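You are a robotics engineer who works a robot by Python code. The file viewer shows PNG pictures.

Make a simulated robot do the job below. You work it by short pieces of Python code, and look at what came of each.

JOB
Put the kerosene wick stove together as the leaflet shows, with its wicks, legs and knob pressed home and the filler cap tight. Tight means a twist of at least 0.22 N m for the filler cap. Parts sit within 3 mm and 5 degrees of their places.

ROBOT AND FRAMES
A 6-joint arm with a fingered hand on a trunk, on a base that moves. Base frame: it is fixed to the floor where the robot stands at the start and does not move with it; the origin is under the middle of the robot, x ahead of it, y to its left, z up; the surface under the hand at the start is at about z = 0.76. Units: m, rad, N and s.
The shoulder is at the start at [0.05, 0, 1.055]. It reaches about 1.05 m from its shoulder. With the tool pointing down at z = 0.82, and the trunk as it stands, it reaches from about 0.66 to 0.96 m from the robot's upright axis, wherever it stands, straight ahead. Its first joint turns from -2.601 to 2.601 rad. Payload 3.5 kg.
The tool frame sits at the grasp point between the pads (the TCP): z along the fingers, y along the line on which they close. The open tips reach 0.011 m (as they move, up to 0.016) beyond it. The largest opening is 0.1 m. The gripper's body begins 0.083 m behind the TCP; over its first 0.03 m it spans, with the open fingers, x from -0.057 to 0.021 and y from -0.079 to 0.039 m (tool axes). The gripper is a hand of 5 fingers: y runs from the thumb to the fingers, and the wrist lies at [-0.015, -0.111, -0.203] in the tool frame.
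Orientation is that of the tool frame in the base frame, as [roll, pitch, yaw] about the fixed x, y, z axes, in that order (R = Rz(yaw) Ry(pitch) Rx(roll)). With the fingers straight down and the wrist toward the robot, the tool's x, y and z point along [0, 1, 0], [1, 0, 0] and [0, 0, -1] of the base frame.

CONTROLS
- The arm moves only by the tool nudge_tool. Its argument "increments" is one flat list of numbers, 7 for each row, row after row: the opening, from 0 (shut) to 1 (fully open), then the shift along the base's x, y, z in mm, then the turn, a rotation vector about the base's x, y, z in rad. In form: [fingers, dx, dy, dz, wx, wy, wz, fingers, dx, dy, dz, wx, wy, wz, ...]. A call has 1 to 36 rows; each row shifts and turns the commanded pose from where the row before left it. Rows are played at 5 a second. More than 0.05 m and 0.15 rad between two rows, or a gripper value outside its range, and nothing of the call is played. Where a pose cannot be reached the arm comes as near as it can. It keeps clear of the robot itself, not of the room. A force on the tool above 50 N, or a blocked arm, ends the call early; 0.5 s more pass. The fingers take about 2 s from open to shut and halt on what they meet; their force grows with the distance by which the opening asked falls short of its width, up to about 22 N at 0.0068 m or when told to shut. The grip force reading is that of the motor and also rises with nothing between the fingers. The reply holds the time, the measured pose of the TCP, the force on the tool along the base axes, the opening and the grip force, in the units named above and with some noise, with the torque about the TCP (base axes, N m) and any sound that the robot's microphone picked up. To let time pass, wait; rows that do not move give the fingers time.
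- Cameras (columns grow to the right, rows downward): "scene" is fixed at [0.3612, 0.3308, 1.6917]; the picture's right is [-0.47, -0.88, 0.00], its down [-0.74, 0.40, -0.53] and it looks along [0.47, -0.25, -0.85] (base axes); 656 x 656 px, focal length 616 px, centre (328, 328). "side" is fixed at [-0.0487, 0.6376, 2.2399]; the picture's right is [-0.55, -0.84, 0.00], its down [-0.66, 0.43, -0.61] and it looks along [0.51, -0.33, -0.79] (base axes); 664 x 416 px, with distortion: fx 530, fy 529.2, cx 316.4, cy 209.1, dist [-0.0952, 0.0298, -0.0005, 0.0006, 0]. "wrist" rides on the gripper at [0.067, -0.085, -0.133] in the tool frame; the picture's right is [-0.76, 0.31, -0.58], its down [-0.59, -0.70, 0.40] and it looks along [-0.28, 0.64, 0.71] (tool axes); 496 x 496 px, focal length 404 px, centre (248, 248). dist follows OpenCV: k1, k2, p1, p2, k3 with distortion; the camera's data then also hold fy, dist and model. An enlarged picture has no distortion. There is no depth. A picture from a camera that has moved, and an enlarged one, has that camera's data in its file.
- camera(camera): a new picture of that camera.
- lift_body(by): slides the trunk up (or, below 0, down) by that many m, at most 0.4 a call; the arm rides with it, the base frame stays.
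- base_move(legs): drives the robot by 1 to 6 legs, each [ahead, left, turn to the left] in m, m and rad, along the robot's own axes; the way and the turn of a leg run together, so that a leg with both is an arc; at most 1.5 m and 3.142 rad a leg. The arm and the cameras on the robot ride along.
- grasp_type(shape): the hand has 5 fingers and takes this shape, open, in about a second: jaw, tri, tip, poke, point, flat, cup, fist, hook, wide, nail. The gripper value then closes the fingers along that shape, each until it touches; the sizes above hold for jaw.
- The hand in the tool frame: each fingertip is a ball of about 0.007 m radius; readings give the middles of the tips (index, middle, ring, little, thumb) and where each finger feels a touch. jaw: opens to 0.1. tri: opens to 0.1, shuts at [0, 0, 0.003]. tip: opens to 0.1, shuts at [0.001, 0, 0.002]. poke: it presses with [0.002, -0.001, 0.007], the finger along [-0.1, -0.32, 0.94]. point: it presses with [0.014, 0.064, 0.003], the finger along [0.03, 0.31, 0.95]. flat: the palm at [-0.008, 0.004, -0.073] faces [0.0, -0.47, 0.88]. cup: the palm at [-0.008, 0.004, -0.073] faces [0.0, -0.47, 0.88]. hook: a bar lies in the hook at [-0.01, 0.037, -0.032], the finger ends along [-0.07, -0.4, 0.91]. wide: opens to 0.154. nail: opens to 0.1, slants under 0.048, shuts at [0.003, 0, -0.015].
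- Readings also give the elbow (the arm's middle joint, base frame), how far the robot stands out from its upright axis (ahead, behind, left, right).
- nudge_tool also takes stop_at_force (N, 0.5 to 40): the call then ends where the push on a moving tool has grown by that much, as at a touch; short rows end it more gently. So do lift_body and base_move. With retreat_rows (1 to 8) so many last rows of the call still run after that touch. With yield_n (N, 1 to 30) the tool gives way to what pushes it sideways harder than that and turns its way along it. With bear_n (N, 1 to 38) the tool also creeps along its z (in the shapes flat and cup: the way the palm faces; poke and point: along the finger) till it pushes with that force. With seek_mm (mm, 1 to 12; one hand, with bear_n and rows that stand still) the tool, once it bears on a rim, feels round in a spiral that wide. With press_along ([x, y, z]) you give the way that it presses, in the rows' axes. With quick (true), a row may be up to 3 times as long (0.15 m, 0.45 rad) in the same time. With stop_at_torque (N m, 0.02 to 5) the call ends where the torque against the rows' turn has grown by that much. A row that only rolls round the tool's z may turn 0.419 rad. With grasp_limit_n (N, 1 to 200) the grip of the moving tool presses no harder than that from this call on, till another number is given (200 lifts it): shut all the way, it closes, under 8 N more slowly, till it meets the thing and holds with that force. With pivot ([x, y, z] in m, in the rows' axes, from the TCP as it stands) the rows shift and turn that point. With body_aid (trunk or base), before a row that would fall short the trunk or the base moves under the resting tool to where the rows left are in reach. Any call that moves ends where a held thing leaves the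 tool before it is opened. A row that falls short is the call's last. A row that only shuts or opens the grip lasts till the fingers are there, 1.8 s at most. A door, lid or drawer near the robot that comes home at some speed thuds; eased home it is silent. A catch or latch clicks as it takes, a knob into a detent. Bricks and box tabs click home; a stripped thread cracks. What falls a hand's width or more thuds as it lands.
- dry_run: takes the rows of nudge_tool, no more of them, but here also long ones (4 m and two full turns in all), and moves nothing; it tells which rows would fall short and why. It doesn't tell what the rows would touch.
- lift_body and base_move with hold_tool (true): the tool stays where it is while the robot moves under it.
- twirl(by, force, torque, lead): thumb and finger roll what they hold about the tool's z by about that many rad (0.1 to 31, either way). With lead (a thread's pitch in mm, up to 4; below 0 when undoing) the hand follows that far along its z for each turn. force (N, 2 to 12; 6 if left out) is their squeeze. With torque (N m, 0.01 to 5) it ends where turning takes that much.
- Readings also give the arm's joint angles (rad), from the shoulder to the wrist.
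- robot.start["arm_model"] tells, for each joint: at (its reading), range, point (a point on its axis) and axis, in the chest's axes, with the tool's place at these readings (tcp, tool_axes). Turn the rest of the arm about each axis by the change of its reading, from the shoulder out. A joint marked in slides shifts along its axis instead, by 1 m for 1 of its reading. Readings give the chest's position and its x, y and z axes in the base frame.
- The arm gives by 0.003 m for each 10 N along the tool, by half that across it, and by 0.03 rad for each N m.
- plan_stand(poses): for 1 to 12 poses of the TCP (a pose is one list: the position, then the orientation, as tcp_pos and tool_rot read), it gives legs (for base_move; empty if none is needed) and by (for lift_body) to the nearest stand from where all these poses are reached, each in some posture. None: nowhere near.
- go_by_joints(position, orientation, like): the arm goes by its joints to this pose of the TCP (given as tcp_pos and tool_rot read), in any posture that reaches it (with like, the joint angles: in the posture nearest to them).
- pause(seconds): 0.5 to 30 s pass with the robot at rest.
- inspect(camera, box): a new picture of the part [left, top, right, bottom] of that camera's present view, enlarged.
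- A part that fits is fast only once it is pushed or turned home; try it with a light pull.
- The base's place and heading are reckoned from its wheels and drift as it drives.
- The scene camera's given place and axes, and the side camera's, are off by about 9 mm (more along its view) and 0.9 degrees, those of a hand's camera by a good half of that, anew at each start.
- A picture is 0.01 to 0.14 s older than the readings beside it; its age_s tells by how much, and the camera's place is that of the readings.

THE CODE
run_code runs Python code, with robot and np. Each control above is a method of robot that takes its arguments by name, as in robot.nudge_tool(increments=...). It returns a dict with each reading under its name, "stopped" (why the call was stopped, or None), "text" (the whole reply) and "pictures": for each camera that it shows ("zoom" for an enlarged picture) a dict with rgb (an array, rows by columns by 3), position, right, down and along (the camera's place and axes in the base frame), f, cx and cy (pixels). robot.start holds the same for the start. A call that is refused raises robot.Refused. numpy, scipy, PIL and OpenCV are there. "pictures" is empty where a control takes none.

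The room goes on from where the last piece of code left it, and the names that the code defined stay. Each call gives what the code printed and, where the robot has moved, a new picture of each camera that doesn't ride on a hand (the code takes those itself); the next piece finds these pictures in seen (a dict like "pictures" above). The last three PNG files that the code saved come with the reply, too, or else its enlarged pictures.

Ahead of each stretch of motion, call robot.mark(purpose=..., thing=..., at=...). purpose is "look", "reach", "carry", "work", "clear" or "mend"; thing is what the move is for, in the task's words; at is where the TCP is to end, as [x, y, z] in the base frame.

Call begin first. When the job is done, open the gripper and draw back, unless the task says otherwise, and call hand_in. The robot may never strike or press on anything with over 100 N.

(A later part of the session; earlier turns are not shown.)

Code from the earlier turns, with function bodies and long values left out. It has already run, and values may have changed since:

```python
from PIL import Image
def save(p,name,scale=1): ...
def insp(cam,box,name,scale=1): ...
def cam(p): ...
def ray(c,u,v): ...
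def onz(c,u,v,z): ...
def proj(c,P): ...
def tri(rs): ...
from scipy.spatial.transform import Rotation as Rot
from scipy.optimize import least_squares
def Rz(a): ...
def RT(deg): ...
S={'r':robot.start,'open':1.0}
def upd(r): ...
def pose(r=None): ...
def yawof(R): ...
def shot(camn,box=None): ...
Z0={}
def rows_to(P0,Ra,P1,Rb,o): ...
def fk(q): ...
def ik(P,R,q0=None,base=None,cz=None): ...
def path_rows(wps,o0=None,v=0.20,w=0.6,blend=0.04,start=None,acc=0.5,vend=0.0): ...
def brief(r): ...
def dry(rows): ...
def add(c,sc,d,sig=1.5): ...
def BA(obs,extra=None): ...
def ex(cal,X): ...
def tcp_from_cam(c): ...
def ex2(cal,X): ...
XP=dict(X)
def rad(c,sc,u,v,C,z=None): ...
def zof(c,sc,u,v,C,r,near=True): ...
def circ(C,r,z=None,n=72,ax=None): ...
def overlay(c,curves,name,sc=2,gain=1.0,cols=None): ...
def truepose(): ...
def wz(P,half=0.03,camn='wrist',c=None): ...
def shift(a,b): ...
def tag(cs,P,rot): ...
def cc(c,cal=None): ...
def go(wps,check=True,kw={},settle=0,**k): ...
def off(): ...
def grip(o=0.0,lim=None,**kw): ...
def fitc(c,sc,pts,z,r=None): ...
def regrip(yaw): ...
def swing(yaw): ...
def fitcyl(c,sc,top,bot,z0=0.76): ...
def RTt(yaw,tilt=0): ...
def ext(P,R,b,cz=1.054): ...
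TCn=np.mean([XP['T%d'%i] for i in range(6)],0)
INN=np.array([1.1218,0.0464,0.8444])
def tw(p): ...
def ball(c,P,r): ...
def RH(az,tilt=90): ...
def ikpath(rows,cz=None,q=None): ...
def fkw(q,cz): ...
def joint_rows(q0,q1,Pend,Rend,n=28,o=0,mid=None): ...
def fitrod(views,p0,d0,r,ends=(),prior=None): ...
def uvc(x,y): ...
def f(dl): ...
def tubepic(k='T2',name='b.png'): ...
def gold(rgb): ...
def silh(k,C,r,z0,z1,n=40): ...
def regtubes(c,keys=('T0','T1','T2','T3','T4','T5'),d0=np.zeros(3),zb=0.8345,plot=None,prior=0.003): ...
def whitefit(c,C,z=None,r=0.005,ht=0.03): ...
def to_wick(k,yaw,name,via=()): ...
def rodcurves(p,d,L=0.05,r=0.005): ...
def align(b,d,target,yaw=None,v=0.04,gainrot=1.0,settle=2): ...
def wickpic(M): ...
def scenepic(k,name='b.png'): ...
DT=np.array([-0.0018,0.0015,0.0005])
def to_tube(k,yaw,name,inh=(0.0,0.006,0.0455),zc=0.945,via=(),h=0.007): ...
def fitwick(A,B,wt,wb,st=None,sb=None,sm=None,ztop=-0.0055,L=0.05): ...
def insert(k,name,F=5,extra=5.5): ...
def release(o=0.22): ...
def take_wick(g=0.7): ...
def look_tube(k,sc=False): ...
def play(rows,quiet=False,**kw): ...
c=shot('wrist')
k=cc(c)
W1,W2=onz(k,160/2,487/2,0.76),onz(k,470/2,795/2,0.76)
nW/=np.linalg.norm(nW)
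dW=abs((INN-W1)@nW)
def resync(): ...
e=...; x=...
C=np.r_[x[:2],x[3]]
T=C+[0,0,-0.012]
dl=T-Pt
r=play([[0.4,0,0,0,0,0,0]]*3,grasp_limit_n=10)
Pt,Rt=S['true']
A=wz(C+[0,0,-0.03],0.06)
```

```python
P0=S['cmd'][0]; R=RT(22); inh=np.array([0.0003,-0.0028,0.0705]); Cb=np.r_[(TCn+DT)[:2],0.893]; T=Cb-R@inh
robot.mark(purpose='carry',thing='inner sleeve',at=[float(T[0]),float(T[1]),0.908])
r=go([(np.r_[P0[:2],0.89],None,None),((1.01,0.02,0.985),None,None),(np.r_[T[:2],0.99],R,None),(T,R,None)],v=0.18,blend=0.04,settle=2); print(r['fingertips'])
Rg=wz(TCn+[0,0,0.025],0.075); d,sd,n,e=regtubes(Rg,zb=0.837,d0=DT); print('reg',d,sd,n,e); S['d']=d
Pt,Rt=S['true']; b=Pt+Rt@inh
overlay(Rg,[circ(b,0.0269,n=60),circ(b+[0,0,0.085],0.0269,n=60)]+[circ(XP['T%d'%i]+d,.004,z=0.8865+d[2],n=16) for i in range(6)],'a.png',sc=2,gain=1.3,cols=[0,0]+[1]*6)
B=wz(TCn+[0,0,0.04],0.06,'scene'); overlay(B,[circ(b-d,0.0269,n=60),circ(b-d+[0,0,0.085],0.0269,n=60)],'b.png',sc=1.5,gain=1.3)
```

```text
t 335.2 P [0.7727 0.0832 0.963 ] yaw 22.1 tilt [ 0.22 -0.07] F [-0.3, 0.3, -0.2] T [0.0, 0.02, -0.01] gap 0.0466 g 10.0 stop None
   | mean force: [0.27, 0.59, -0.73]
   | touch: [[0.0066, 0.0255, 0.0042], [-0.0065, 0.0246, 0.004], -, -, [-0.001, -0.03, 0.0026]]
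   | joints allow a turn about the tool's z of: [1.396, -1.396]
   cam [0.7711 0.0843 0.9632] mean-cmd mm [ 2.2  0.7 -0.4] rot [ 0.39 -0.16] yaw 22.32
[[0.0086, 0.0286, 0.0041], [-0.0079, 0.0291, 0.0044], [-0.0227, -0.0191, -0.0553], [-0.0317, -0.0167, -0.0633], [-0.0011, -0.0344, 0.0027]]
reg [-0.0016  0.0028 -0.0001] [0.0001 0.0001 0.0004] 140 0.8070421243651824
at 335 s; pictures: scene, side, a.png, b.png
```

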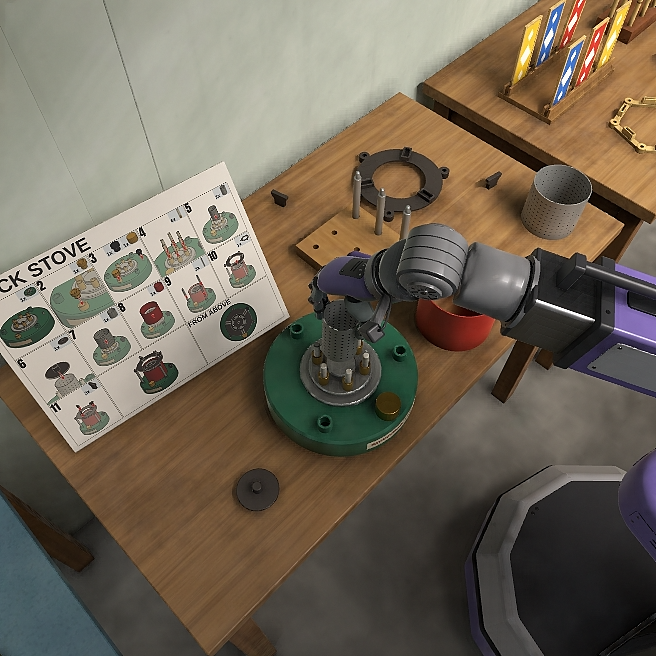

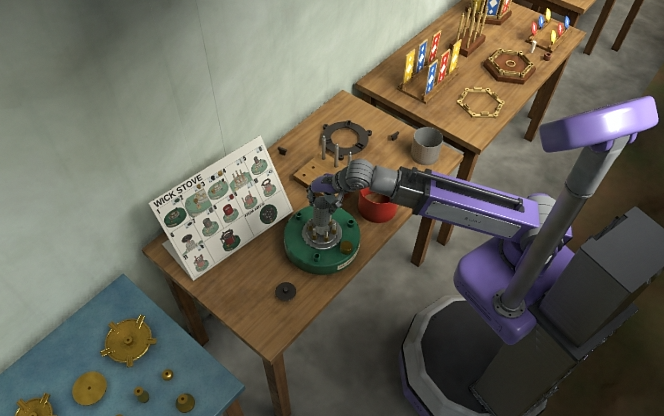

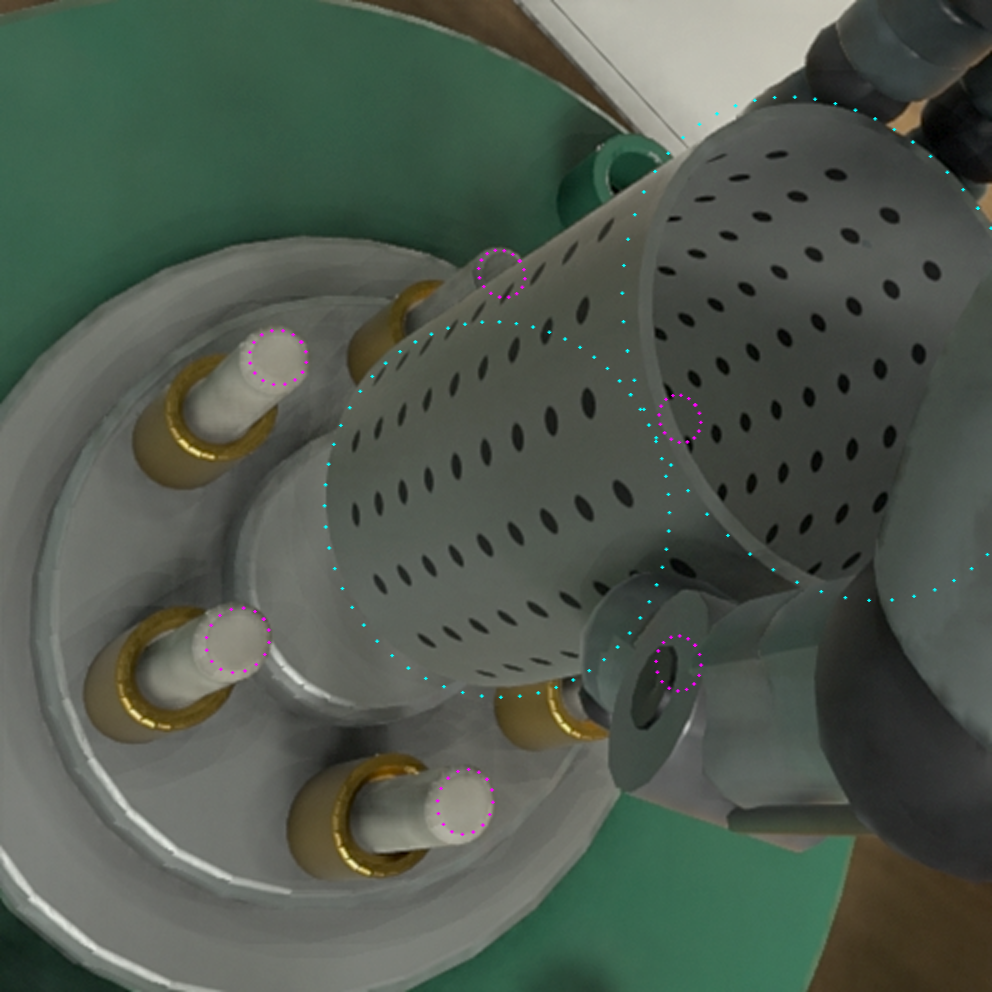

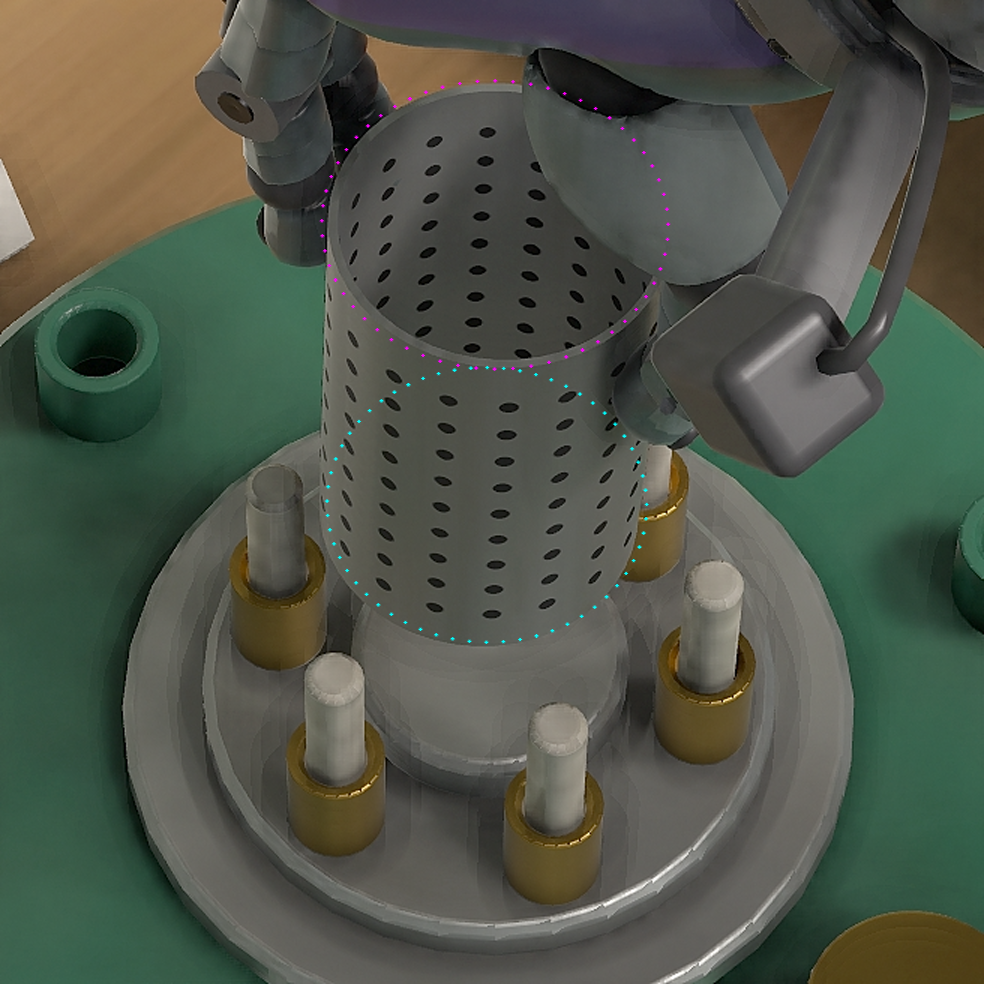

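```python
def fit_tube(views,b0,r,H,zsig=0.001):
    """views: (cam,sc,offset d,top pts,bottom pts); result in XP frame"""
    def f(x):
        b=x[:3];a=np.r_[x[3:5],1.0];a/=np.linalg.norm(a);res=[]
        for c,sc,d,tp,bp in views:
            k=cc(c)
            for pts,C in((tp,b+a*H),(bp,b)):
                for u,v in pts:
                    o,w_=ray(k,u/sc,v/sc);o=o-d;X=o+w_*((C-o)@a)/(w_@a);res.append((np.linalg.norm(X-C)-r)/0.0004)
        res.append((b[2]-b0[2])/zsig);return np.array(res)
    s=least_squares(f,np.r_[b0,0,0],x_scale=1e-3,loss='soft_l1');sd=np.sqrt(np.diag(np.linalg.inv(s.jac.T@s.jac)))
    b=s.x[:3];a=np.r_[s.x[3:5],1.0];a/=np.linalg.norm(a)
    print('bottom',b,'off centre mm',(b-TCn)[:2]*1000,'lean of top deg',np.degrees(s.x[3:5]).round(2),'rms',np.sqrt(np.mean(s.fun**2)).round(2),'sd',sd)
    return b,a
ds,sd,n,e=regtubes(B,zb=0.837,d0=np.zeros(3),prior=0.001); print(ds,sd,n,e); DS=ds
bb,aa=fit_tube([(Rg,2,d,[(800,103),(640,300),(690,150),(680,450),(760,550),(900,135),(980,215)],[(328,500),(345,590),(400,655),(490,684),(350,405)]),
 (B,1.5,ds,[(329,220),(495,85),(500,369),(400,343),(600,343),(370,130)],[(321,505),(480,645),(380,615),(590,605),(640,520)])],b-d,0.0269,0.085)
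overlay(Rg,[circ(bb+d,0.0269,n=60,ax=aa),circ(bb+d+aa*0.085,0.0269,n=60,ax=aa)],'a.png',sc=2,gain=1.3)
overlay(B,[circ(bb+ds,0.0269,n=60,ax=aa),circ(bb+ds+aa*0.085,0.0269,n=60,ax=aa),circ(TCn+ds,0.0245,z=0.837),circ(TCn+ds,0.023,z=0.845)],'b.png',sc=1.5,gain=1.3)
```

```text
[-0.0004 -0.0001 -0.001 ] [0.0004 0.0002 0.0008] 165 0.6033737472058258
bottom [0.7714 0.0819 0.8915] off centre mm [2.6558 1.1116] lean of top deg [ 0.11 -1.36] rms 0.99 sd [0.0004 0.0003 0.0006 0.0045 0.0042]
at 335 s; pictures: a.png, b.png
```

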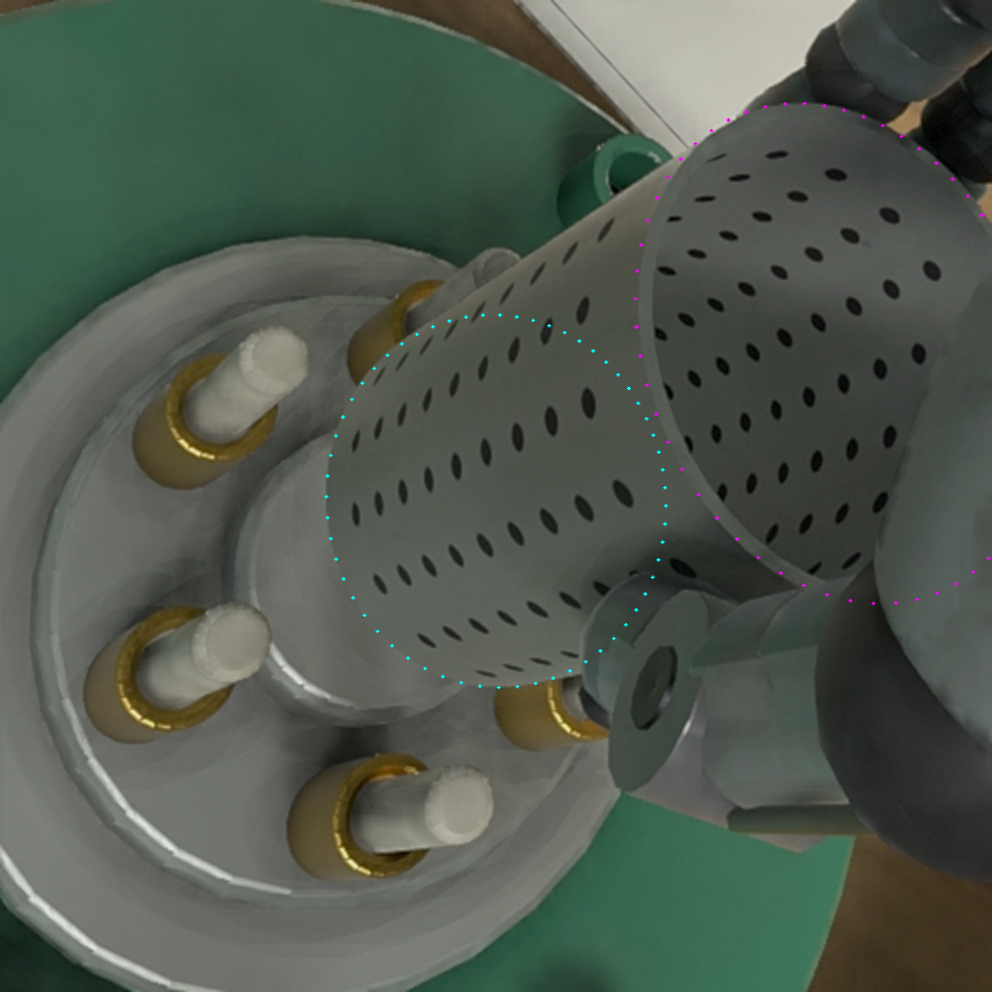

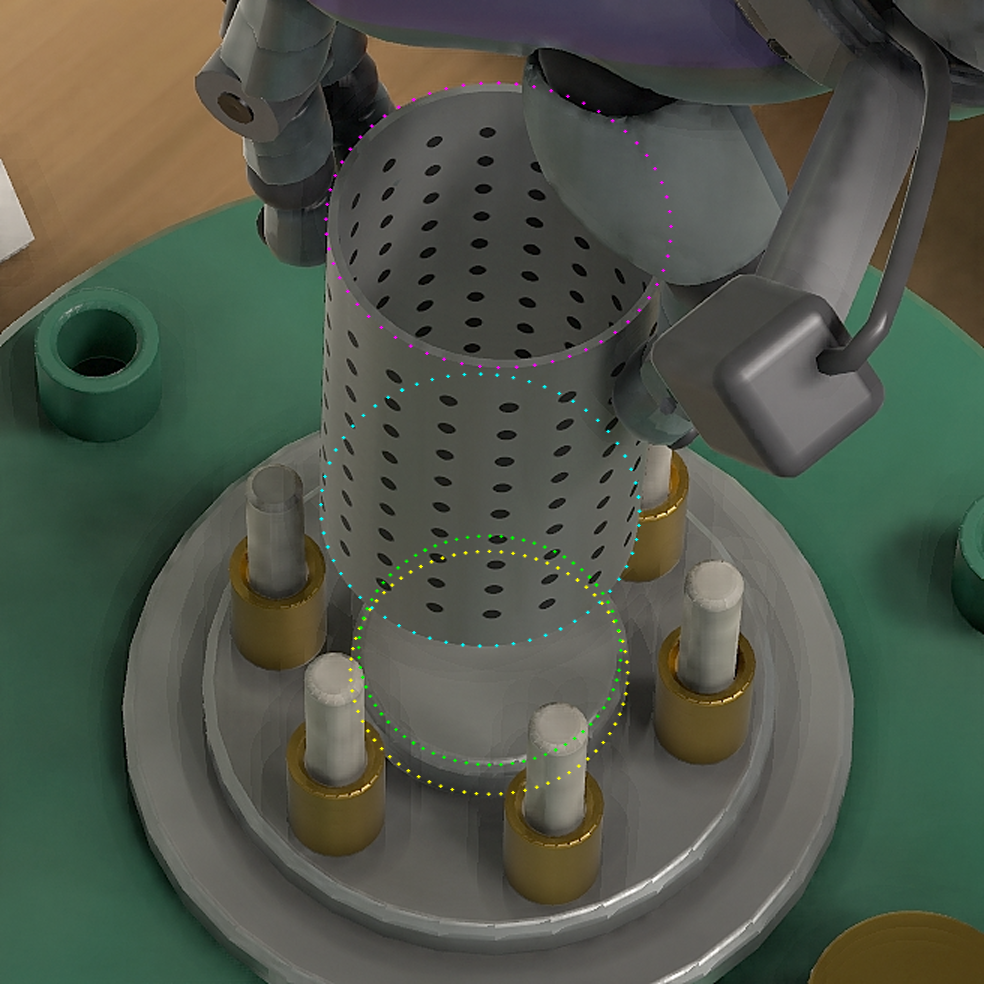

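```python
def seat(bb,aa,zseat,target=TCn,d=None,extra=2.5,F=4,nc=3,step=5,o=None,gain=1.0):
    """bb, aa: bottom centre and axis in XP frame. correct in the first rows, then straight down"""
    d=S['d'] if d is None else d; o=S['open'] if o is None else o
    Pt,Rt=S['true']; ax=np.cross(aa,[0,0,1])*gain; Q=Rot.from_rotvec(ax).as_matrix(); arm=bb+d-Pt
    b2=Pt+Q@arm-d; sh=np.r_[(target[:2]-b2[:2]),zseat-b2[2]]*1000; print('shift',sh,'rot',np.degrees(ax))
    H=-sh[2]+extra; n=int(np.ceil((H-8)/step)); zs=[-(H-8)/n]*n+[-2]*4
    rows=[[o,*(sh[:2]/nc if i<nc else (0,0)),z,*(ax/nc if i<nc else (0,0,0))] for i,z in enumerate(zs)]
    r=play(rows,stop_at_force=F); print(r['fingertips']); print('went down mm',(Pt[2]-S['true'][0][2])*1000,'of',-sh[2]); return r
r=seat(bb,aa,0.837)
B=wz(TCn+[0,0,0.02],0.06,'scene'); overlay(B,[circ(TCn+DS,0.0269,z=0.837),circ(TCn+DS,0.0269,z=0.922)],'b.png',sc=1.5,gain=1.3)
Rg=wz(TCn+[0,0,0.005],0.07); d,sd,n,e=regtubes(Rg,zb=0.837,d0=DT); print('reg',d,sd,n,e)
overlay(Rg,[circ(TCn+d,0.0269,z=0.837+d[2]),circ(TCn+d,0.0269,z=0.922+d[2])],'a.png',sc=2,gain=1.3)
```

```text
shift [ -2.7985   0.5968 -54.4746] rot [-1.3619 -0.1138  0.    ]
t 337.6 P [0.7673 0.0852 0.9286] yaw 22.3 tilt [-1.14  0.06] F [-0.5, -0.2, -0.8] T [-0.01, 0.0, -0.01] gap 0.0466 g 10.0 stop stopped in row 10: the force on the tool changed by as much as was asked; the commanded pose now lies on the row's line, as far along as the tool got
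   | touch: [[0.0067, 0.0257, 0.0043], [-0.0071, 0.0255, 0.0047], -, -, [0.0004, -0.029, 0.0027]]
   | joints allow a turn about the tool's z of: [1.571, -1.396]
   | stopped in row 10: the force on the tool changed by as much as was asked; the commanded pose now lies on the row's line, as far along as the tool got
   cam [0.7669 0.0821 0.9282] mean-cmd mm [-0.4 -0.2 22. ] rot [-1.14  0.11] yaw 22.44
[[0.0086, 0.0286, 0.0041], [-0.0078, 0.0299, 0.004], [-0.0227, -0.0191, -0.0553], [-0.0317, -0.0167, -0.0633], [0.0001, -0.0336, 0.003]]
went down mm 34.97787720202017 of 54.4746078260262
reg [-0.0017 -0.0003  0.    ] [0.0001 0.0001 0.0004] 121 0.7712978767458998
at 338 s; pictures: scene, side, b.png, a.png
```

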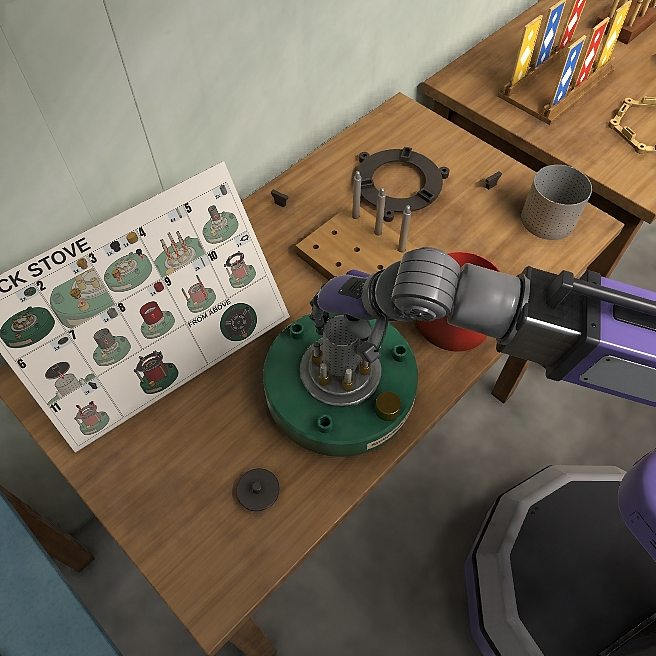

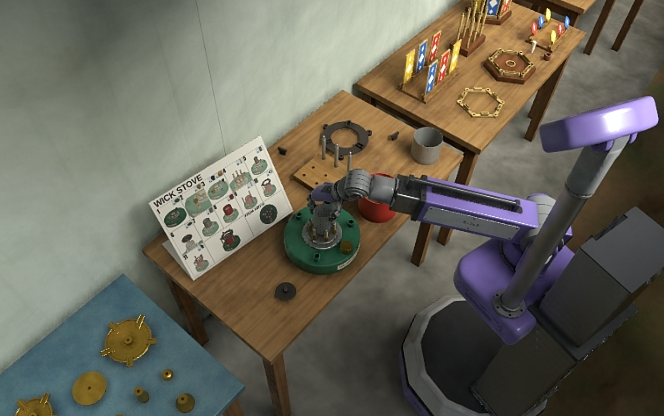

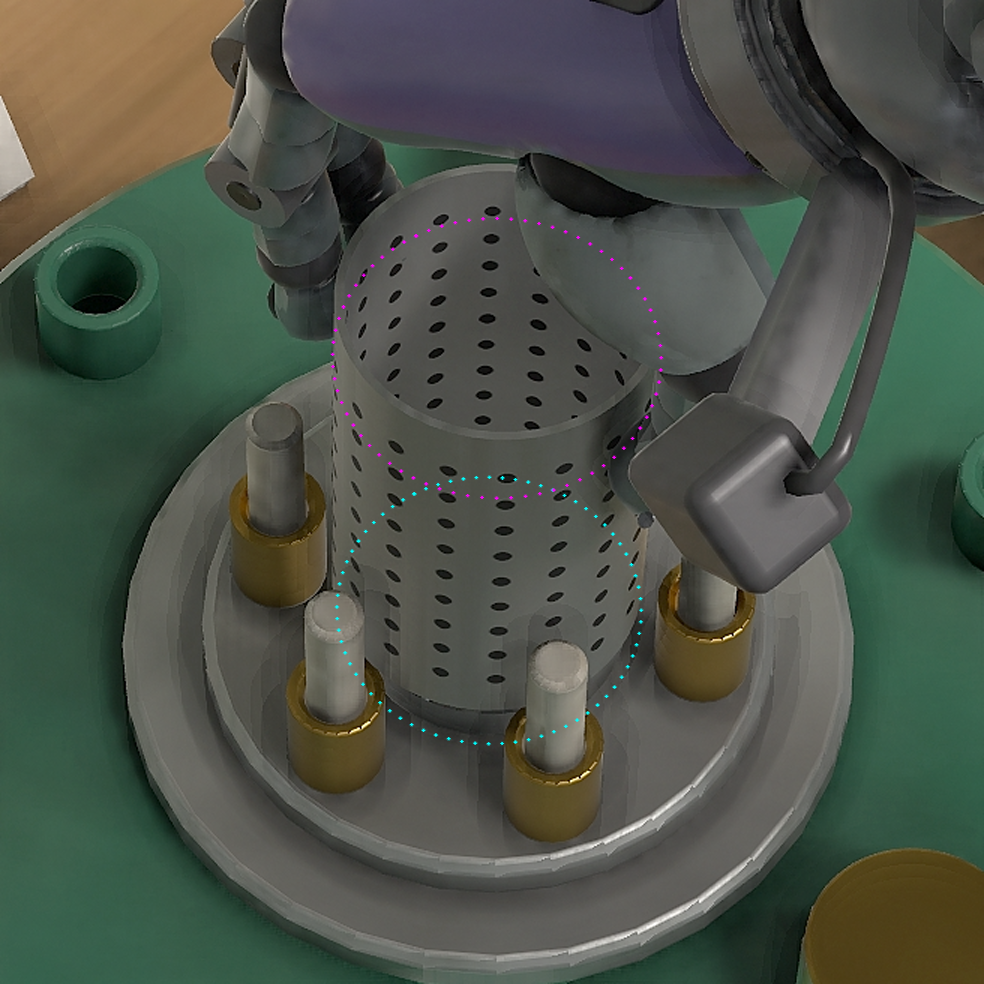

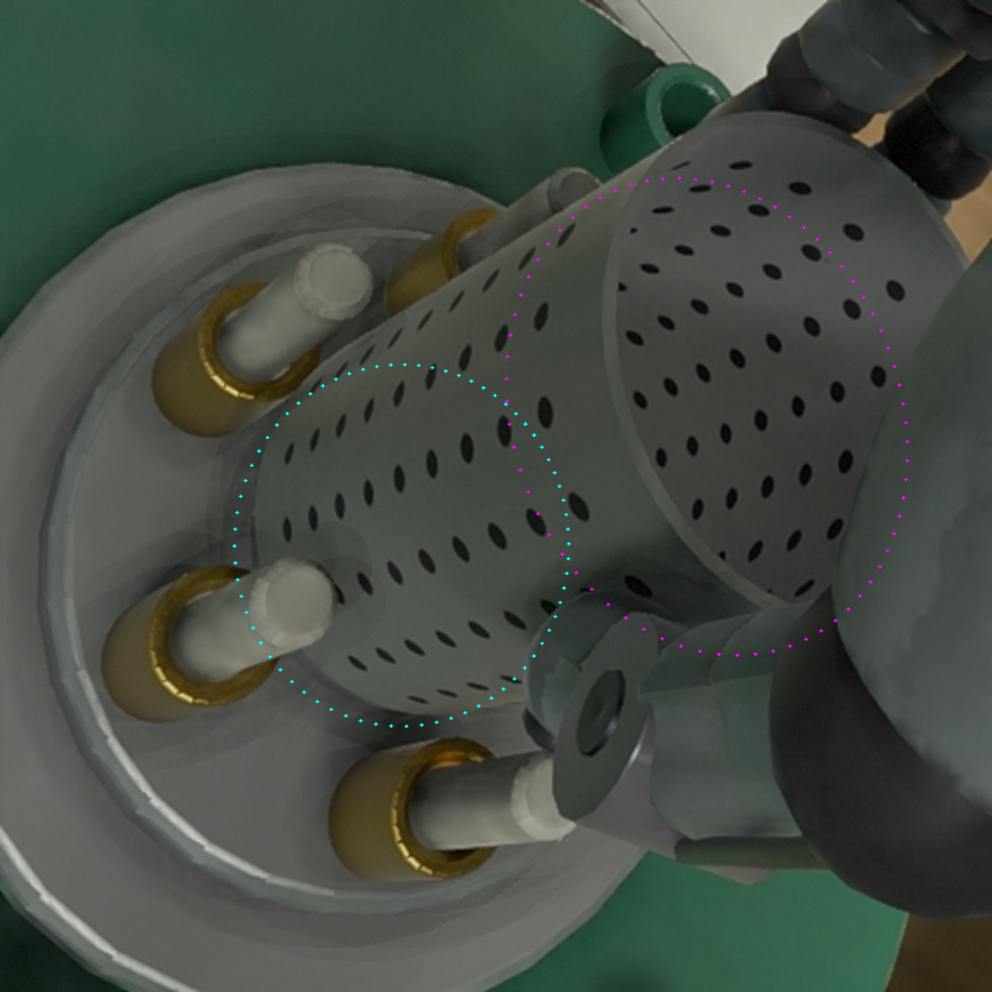

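```python
S['d']=d
bb,aa=fit_tube([(Rg,2,d,[(760,112),(603,310),(650,165),(645,460),(735,575),(860,140),(945,225)],[(252,510),(270,435),(330,675),(425,712),(370,698)]),
 (B,1.5,DS,[(335,295),(495,164),(500,439),(400,412),(600,412),(380,207)],[(329,575),(470,711),(410,700),(600,665),(640,600)])],np.r_[TCn[:2],0.8575],0.0269,0.085)
overlay(Rg,[circ(bb+d,0.0269,n=60,ax=aa),circ(bb+d+aa*0.085,0.0269,n=60,ax=aa)],'a.png',sc=2,gain=1.3)
overlay(B,[circ(bb+DS,0.0269,n=60,ax=aa),circ(bb+DS+aa*0.085,0.0269,n=60,ax=aa)],'b.png',sc=1.5,gain=1.3)
for i in range(6): print(i,np.linalg.norm((bb-XP['T%d'%i])[:2])-0.0269-0.00855)
```

```text
bottom [0.7655 0.084  0.857 ] off centre mm [-3.3072  3.1966] lean of top deg [ 1.81 -1.8 ] rms 1.1 sd [0.0003 0.0003 0.0005 0.0041 0.004 ]
0 0.006745652814685374
1 0.0070805167034514605
2 0.0032226785064105954
3 -0.0011860972628616791
4 -0.0010608479693137492
5 0.003144469715900775
at 338 s; pictures: a.png, b.png
```

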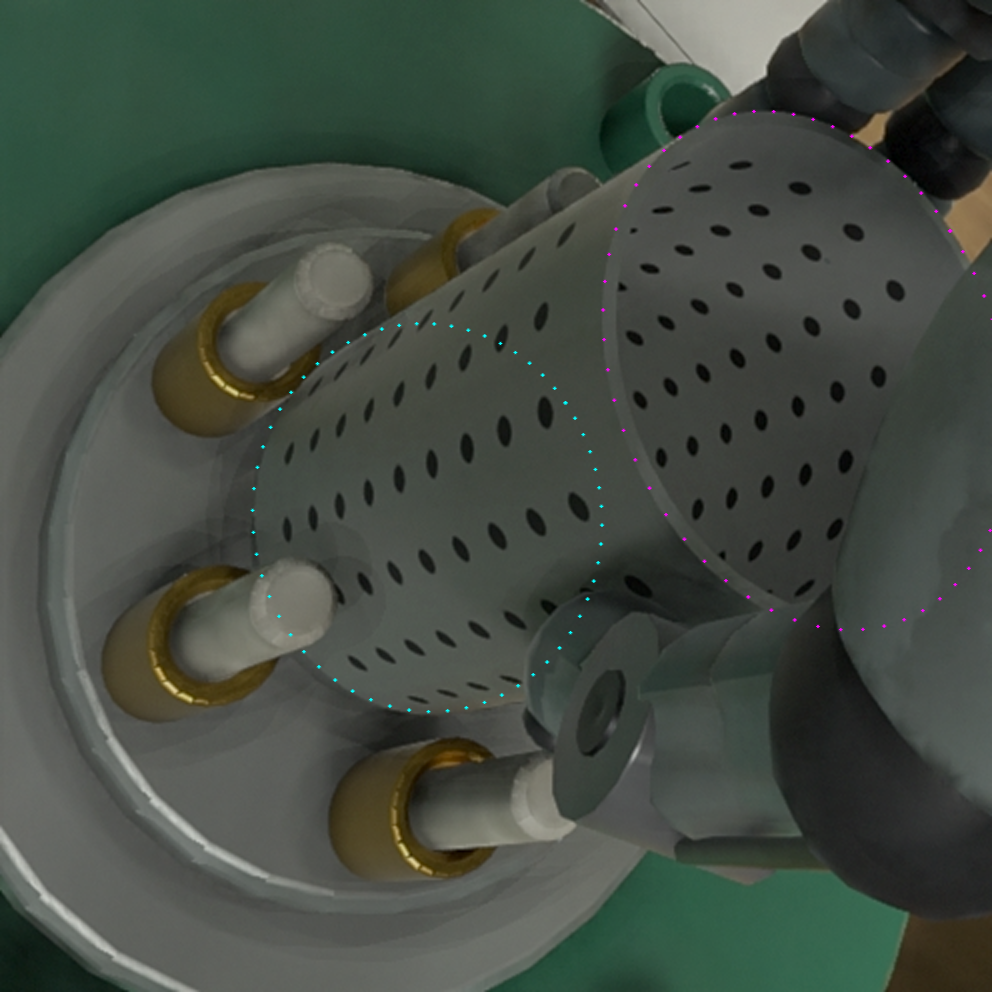

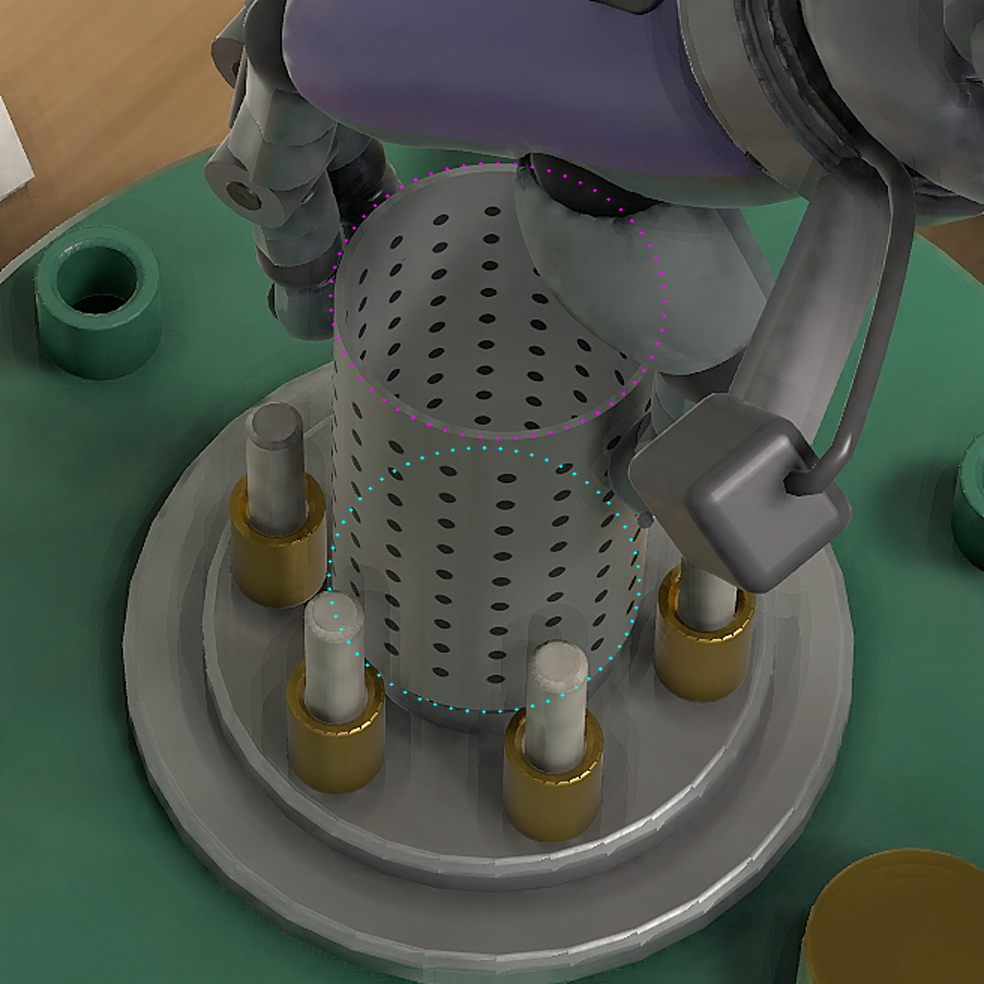

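```python
Pt,Rt=S['true']; ax=np.cross(aa,[0,0,1]); Q=Rot.from_rotvec(ax).as_matrix(); b2=Pt+Q@(bb+d-Pt)-d; sh=(TCn-b2)[:2]*1000; print(sh,np.degrees(ax))
o=S['open']
r=play([[o,0,0,2,0,0,0],[o,sh[0]/2,sh[1]/2,0,*(ax/2)],[o,sh[0]/2,sh[1]/2,0,*(ax/2)],[o,0,0,-2,0,0,0],[o,0,0,-3,0,0,0],[o,0,0,-3,0,0,0],[o,0,0,-2,0,0,0],[o,0,0,0,0,0,0]],stop_at_force=2.5)
B=wz(TCn+[0,0,0.02],0.06,'scene'); 
Rg=wz(TCn+[0,0,0.005],0.07); d,sd,n,e=regtubes(Rg,zb=0.837,d0=DT); print('reg',d,sd,n,e); S['d']=d
overlay(B,[circ(TCn+DS,0.0269,z=0.849),circ(TCn+DS,0.0269,z=0.934)],'b.png',sc=1.5,gain=1.3)
overlay(Rg,[circ(TCn+d,0.0269,z=0.849+d[2]),circ(TCn+d,0.0269,z=0.934+d[2])],'a.png',sc=2,gain=1.3)
```

```text
[ 1.0622 -0.9633] [-1.7969 -1.8062  0.    ]
t 339.4 P [0.7687 0.0826 0.9201] yaw 22.3 tilt [-3.16 -1.95] F [0.1, 0.8, -0.9] T [-0.01, -0.02, 0.02] gap 0.0466 g 10.3 stop None
   | touch: [[0.0075, 0.025, 0.0038], [-0.0075, 0.0251, 0.0037], -, -, [-0.0003, -0.0291, 0.0029]]
   | joints allow a turn about the tool's z of: [1.571, -1.396]
   cam [0.7675 0.0828 0.9203] mean-cmd mm [-0.1 -0.  -0.2] rot [-3.04 -1.98] yaw 22.29
reg [-0.0016  0.0022 -0.0006] [0.0001 0.0001 0.0003] 126 0.8853117107977222
at 339 s; pictures: scene, side, b.png, a.png
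```

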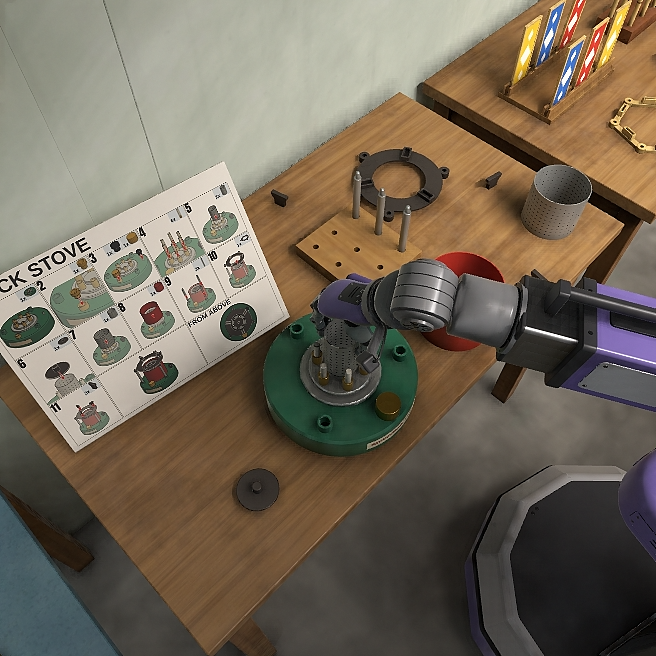

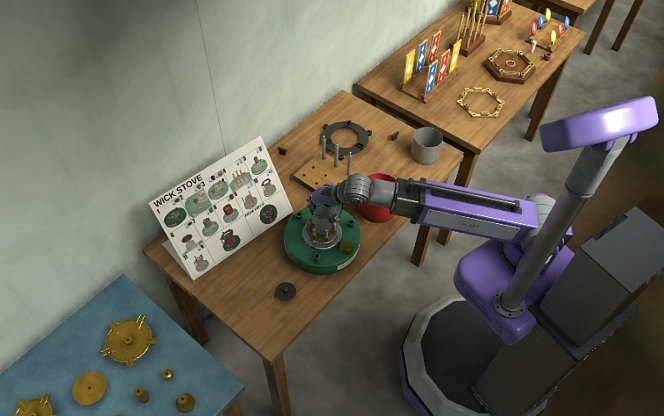

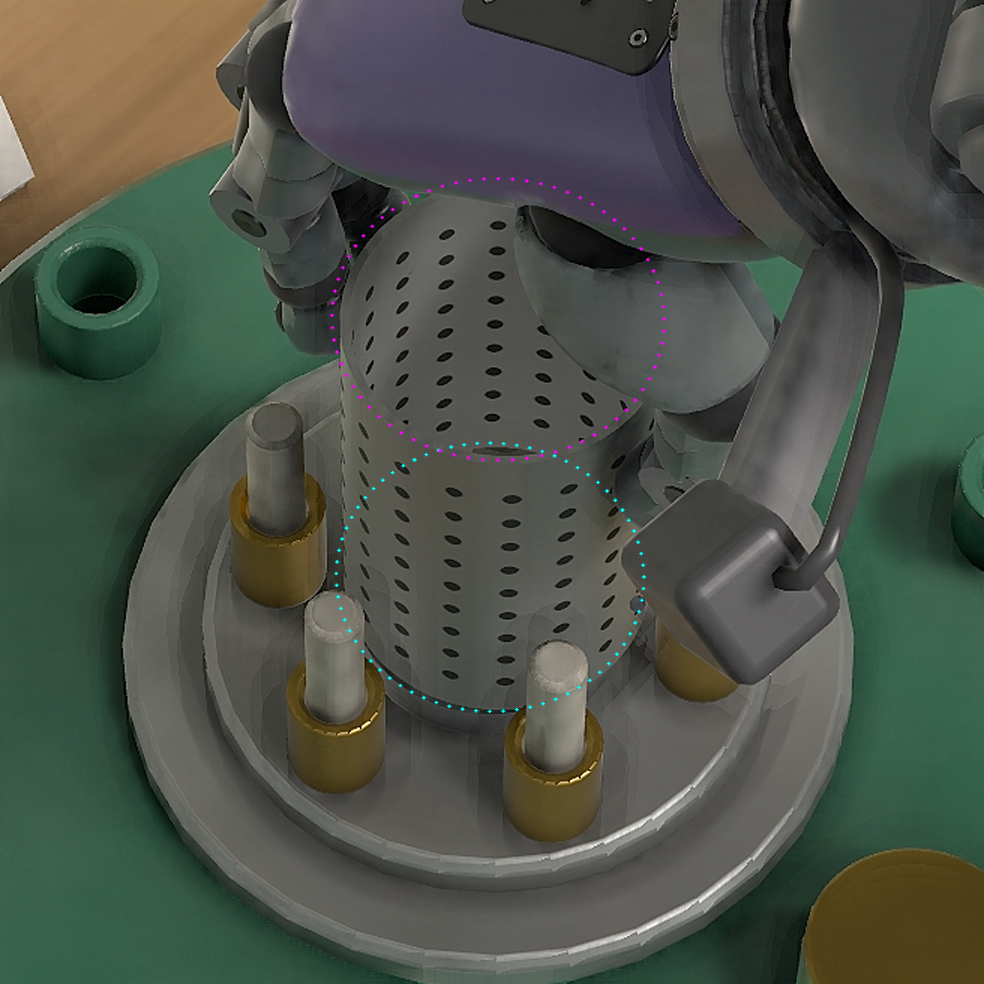

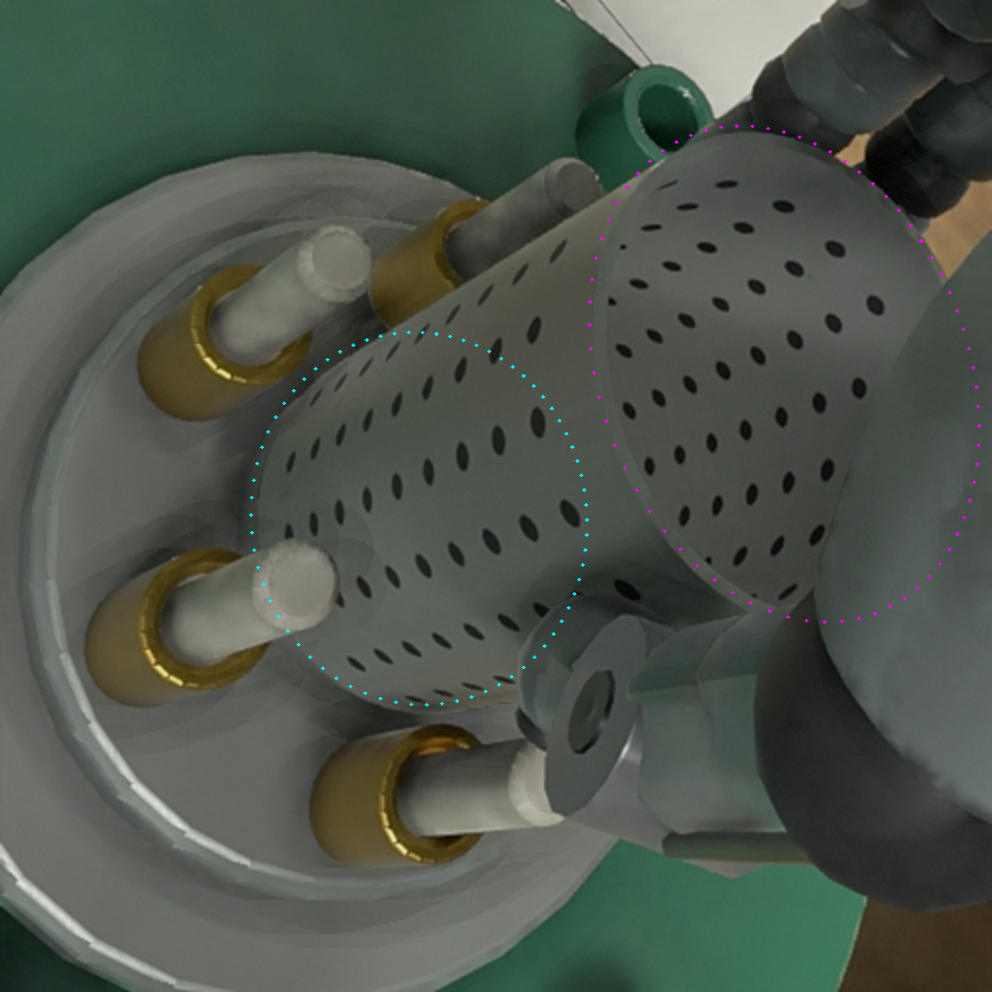

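```python
z0=S['mean'][2]
r=play([[o,0.4,0.9,-1.5,0,0,0]]+[[o,0,0,-2,0,0,0]]*7,stop_at_force=3.5); print('down',(z0-S['mean'][2])*1000)
B=wz(TCn+[0,0,0.02],0.06,'scene'); 
Rg=wz(TCn+[0,0,0.005],0.07); d,sd,n,e=regtubes(Rg,zb=0.837,d0=DT); print('reg',d,sd,n,e); S['d']=d
overlay(B,[circ(TCn+DS,0.0269,z=0.836),circ(TCn+DS,0.0269,z=0.921)],'b.png',sc=1.5,gain=1.3)
overlay(Rg,[circ(TCn+d,0.0269,z=0.837+d[2]),circ(TCn+d,0.0269,z=0.922+d[2])],'a.png',sc=2,gain=1.3)
```

```text
t 341.9 P [0.7705 0.0832 0.9069] yaw 22.3 tilt [-3.16 -1.95] F [0.5, 0.5, 2.3] T [-0.02, 0.01, 0.03] gap 0.0466 g 10.0 stop stopped in row 8: the force on the tool changed by as much as was asked; the commanded pose now lies on the row's line, as far along as the tool got
   | touch: [[0.0074, 0.0249, 0.0044], [-0.0062, 0.0242, 0.0043], -, -, [0.0, -0.0292, 0.0029]]
   | joints allow a turn about the tool's z of: [1.571, -1.396]
   | stopped in row 8: the force on the tool changed by as much as was asked; the commanded pose now lies on the row's line, as far along as the tool got
   cam [0.7694 0.083  0.9057] mean-cmd mm [ 1.4 -0.5  1.4] rot [-3.14 -1.98] yaw 22.34
down 13.922221243758415
reg [-0.0013  0.0018 -0.0008] [0.0001 0.0001 0.0003] 126 0.7262916810109018
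at 342 s; pictures: scene, side, b.png, a.png
```

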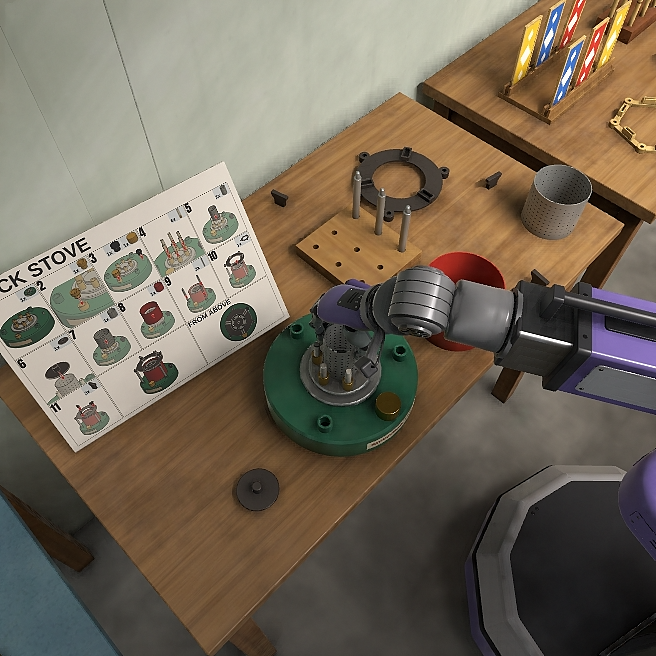

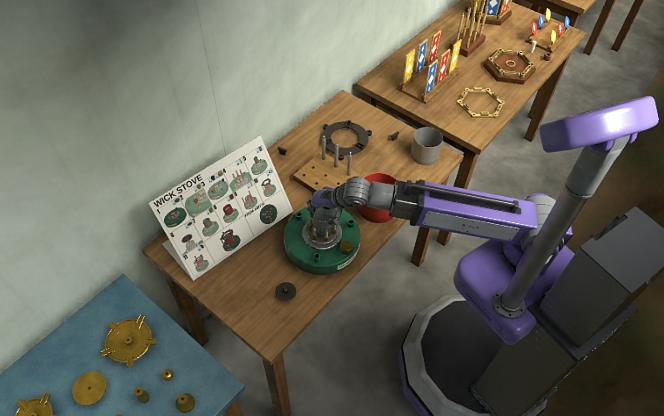

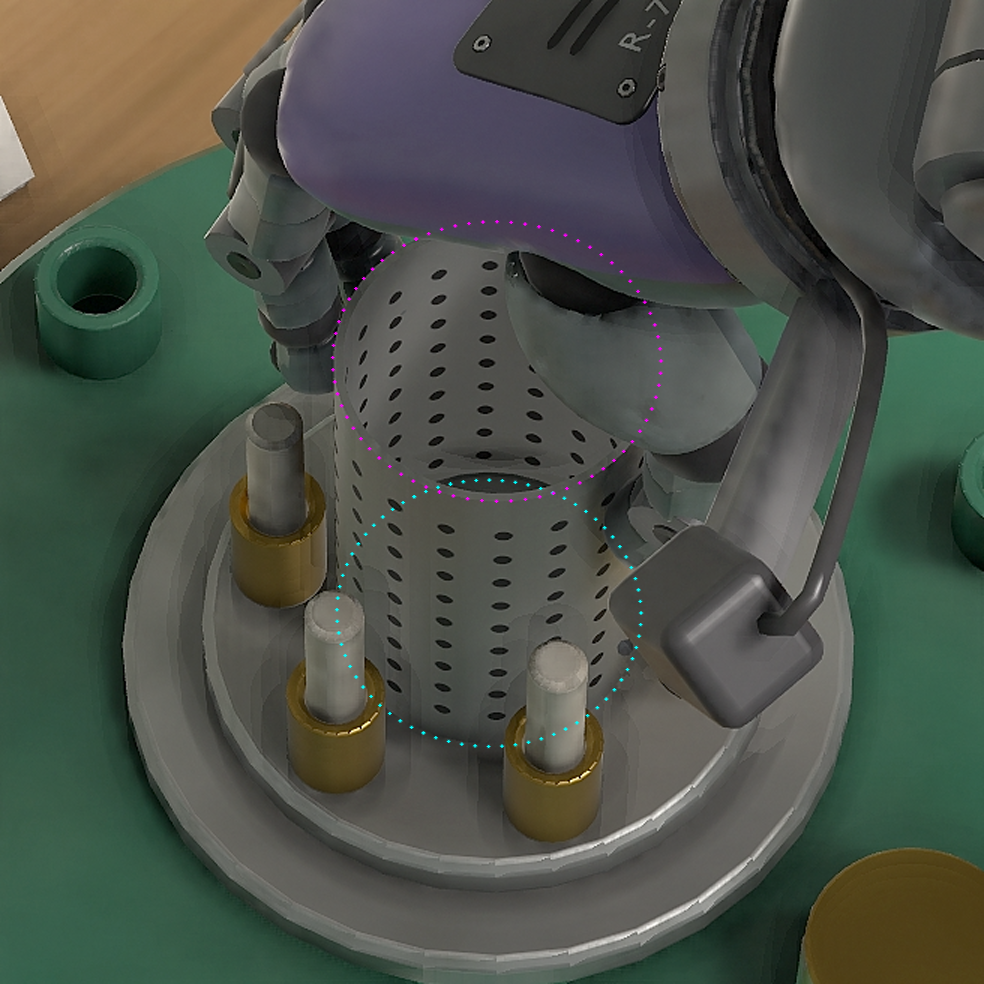

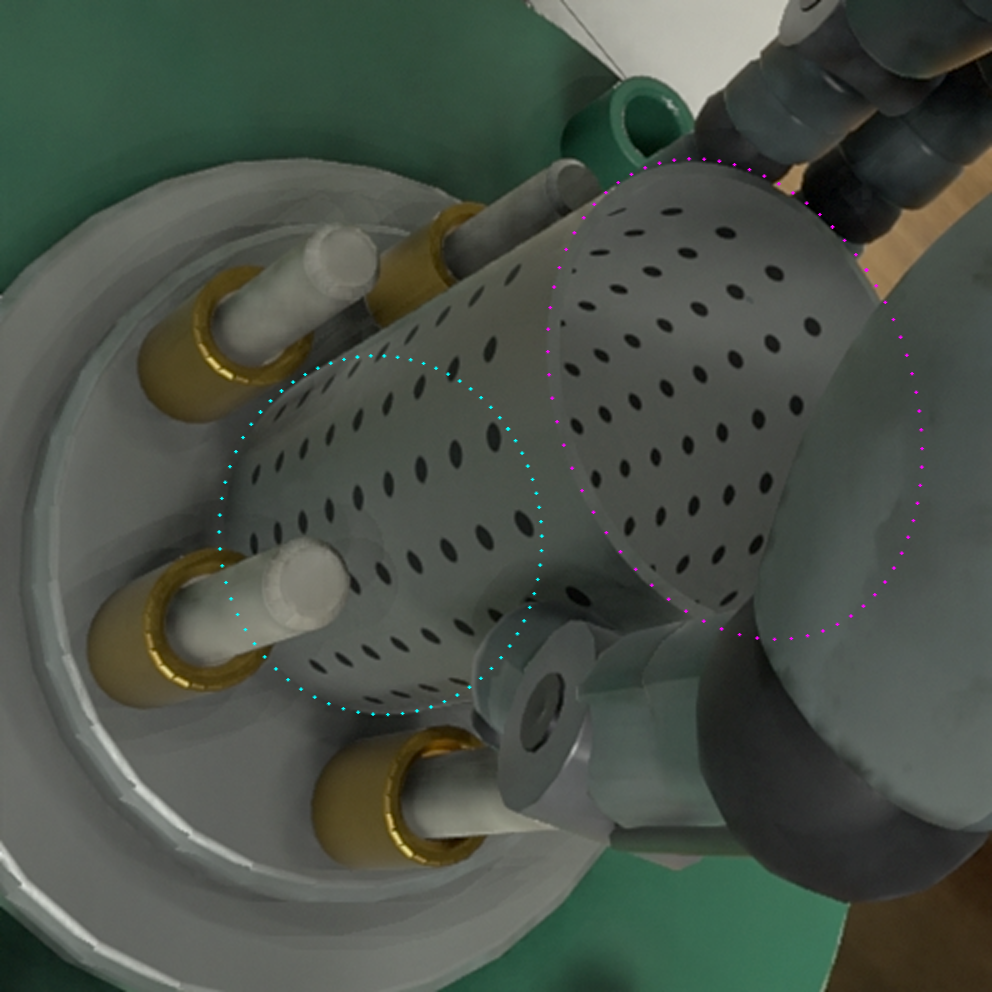

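```python
print(XP['disck'],XP.get('disc'))
DK=XP['disck'].copy()
c=wz(DK+[0,0,-0.01],0.04,'scene'); overlay(c,[circ(DK,0.008,n=20),circ(DK,0.0325,z=0.77,n=60)],'b.png',sc=1.5,gain=1.6)
im=Image.open('b.png'); im.crop((250,250,740,740)).resize((980,980),Image.LANCZOS).save('b.png')
robot.mark(purpose='clear',thing='inner sleeve',at=[0.77,0.083,0.955])
release(0.68)
P0=S['cmd'][0]; R=RT(25); T=DK+[0,0,-0.003]-R@np.array([0.0005,0.002,0.0])
robot.mark(purpose='reach',thing='flame disc',at=[float(x) for x in T])
r=go([(np.r_[P0[:2],0.96],R,0.68),(np.r_[T[:2]+[0.015,-0.03],0.93],R,0.4),(T+[0,0,0.028],R,0.33)],v=0.2,blend=0.03,settle=2)
A=wz(DK+[0,0,-0.01],0.04); overlay(A,[circ(DK,0.008,n=20),circ(DK,0.0325,z=0.77,n=60)],'a.png',sc=2,gain=1.6)
c=wz(TCn+[0,0,0.02],0.06,'scene'); Z0['innerseated']=c; overlay(c,[circ(TCn+DS,0.0269,z=0.837+DS[2]),circ(TCn+DS,0.0269,z=0.922+DS[2])],'c.png',sc=1.5,gain=1.2)
```

```text
[0.6759 0.2783 0.7838] None
t 346.6 P [0.6733 0.2782 0.809 ] yaw 24.6 tilt [ 0.01 -0.03] F [0.3, -0.6, -0.2] T [0.0, -0.02, -0.02] gap 0.0346 g 0.0 stop None
   | mean force: [0.15, 0.24, -0.2]
   | joints allow a turn about the tool's z of: [1.745, -2.967]
   cam [0.6726 0.2776 0.8097] mean-cmd mm [-1.4  0.9  0.5] rot [-0.    0.02] yaw 24.70
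at 347 s; pictures: scene, side, b.png, a.png, c.png
```

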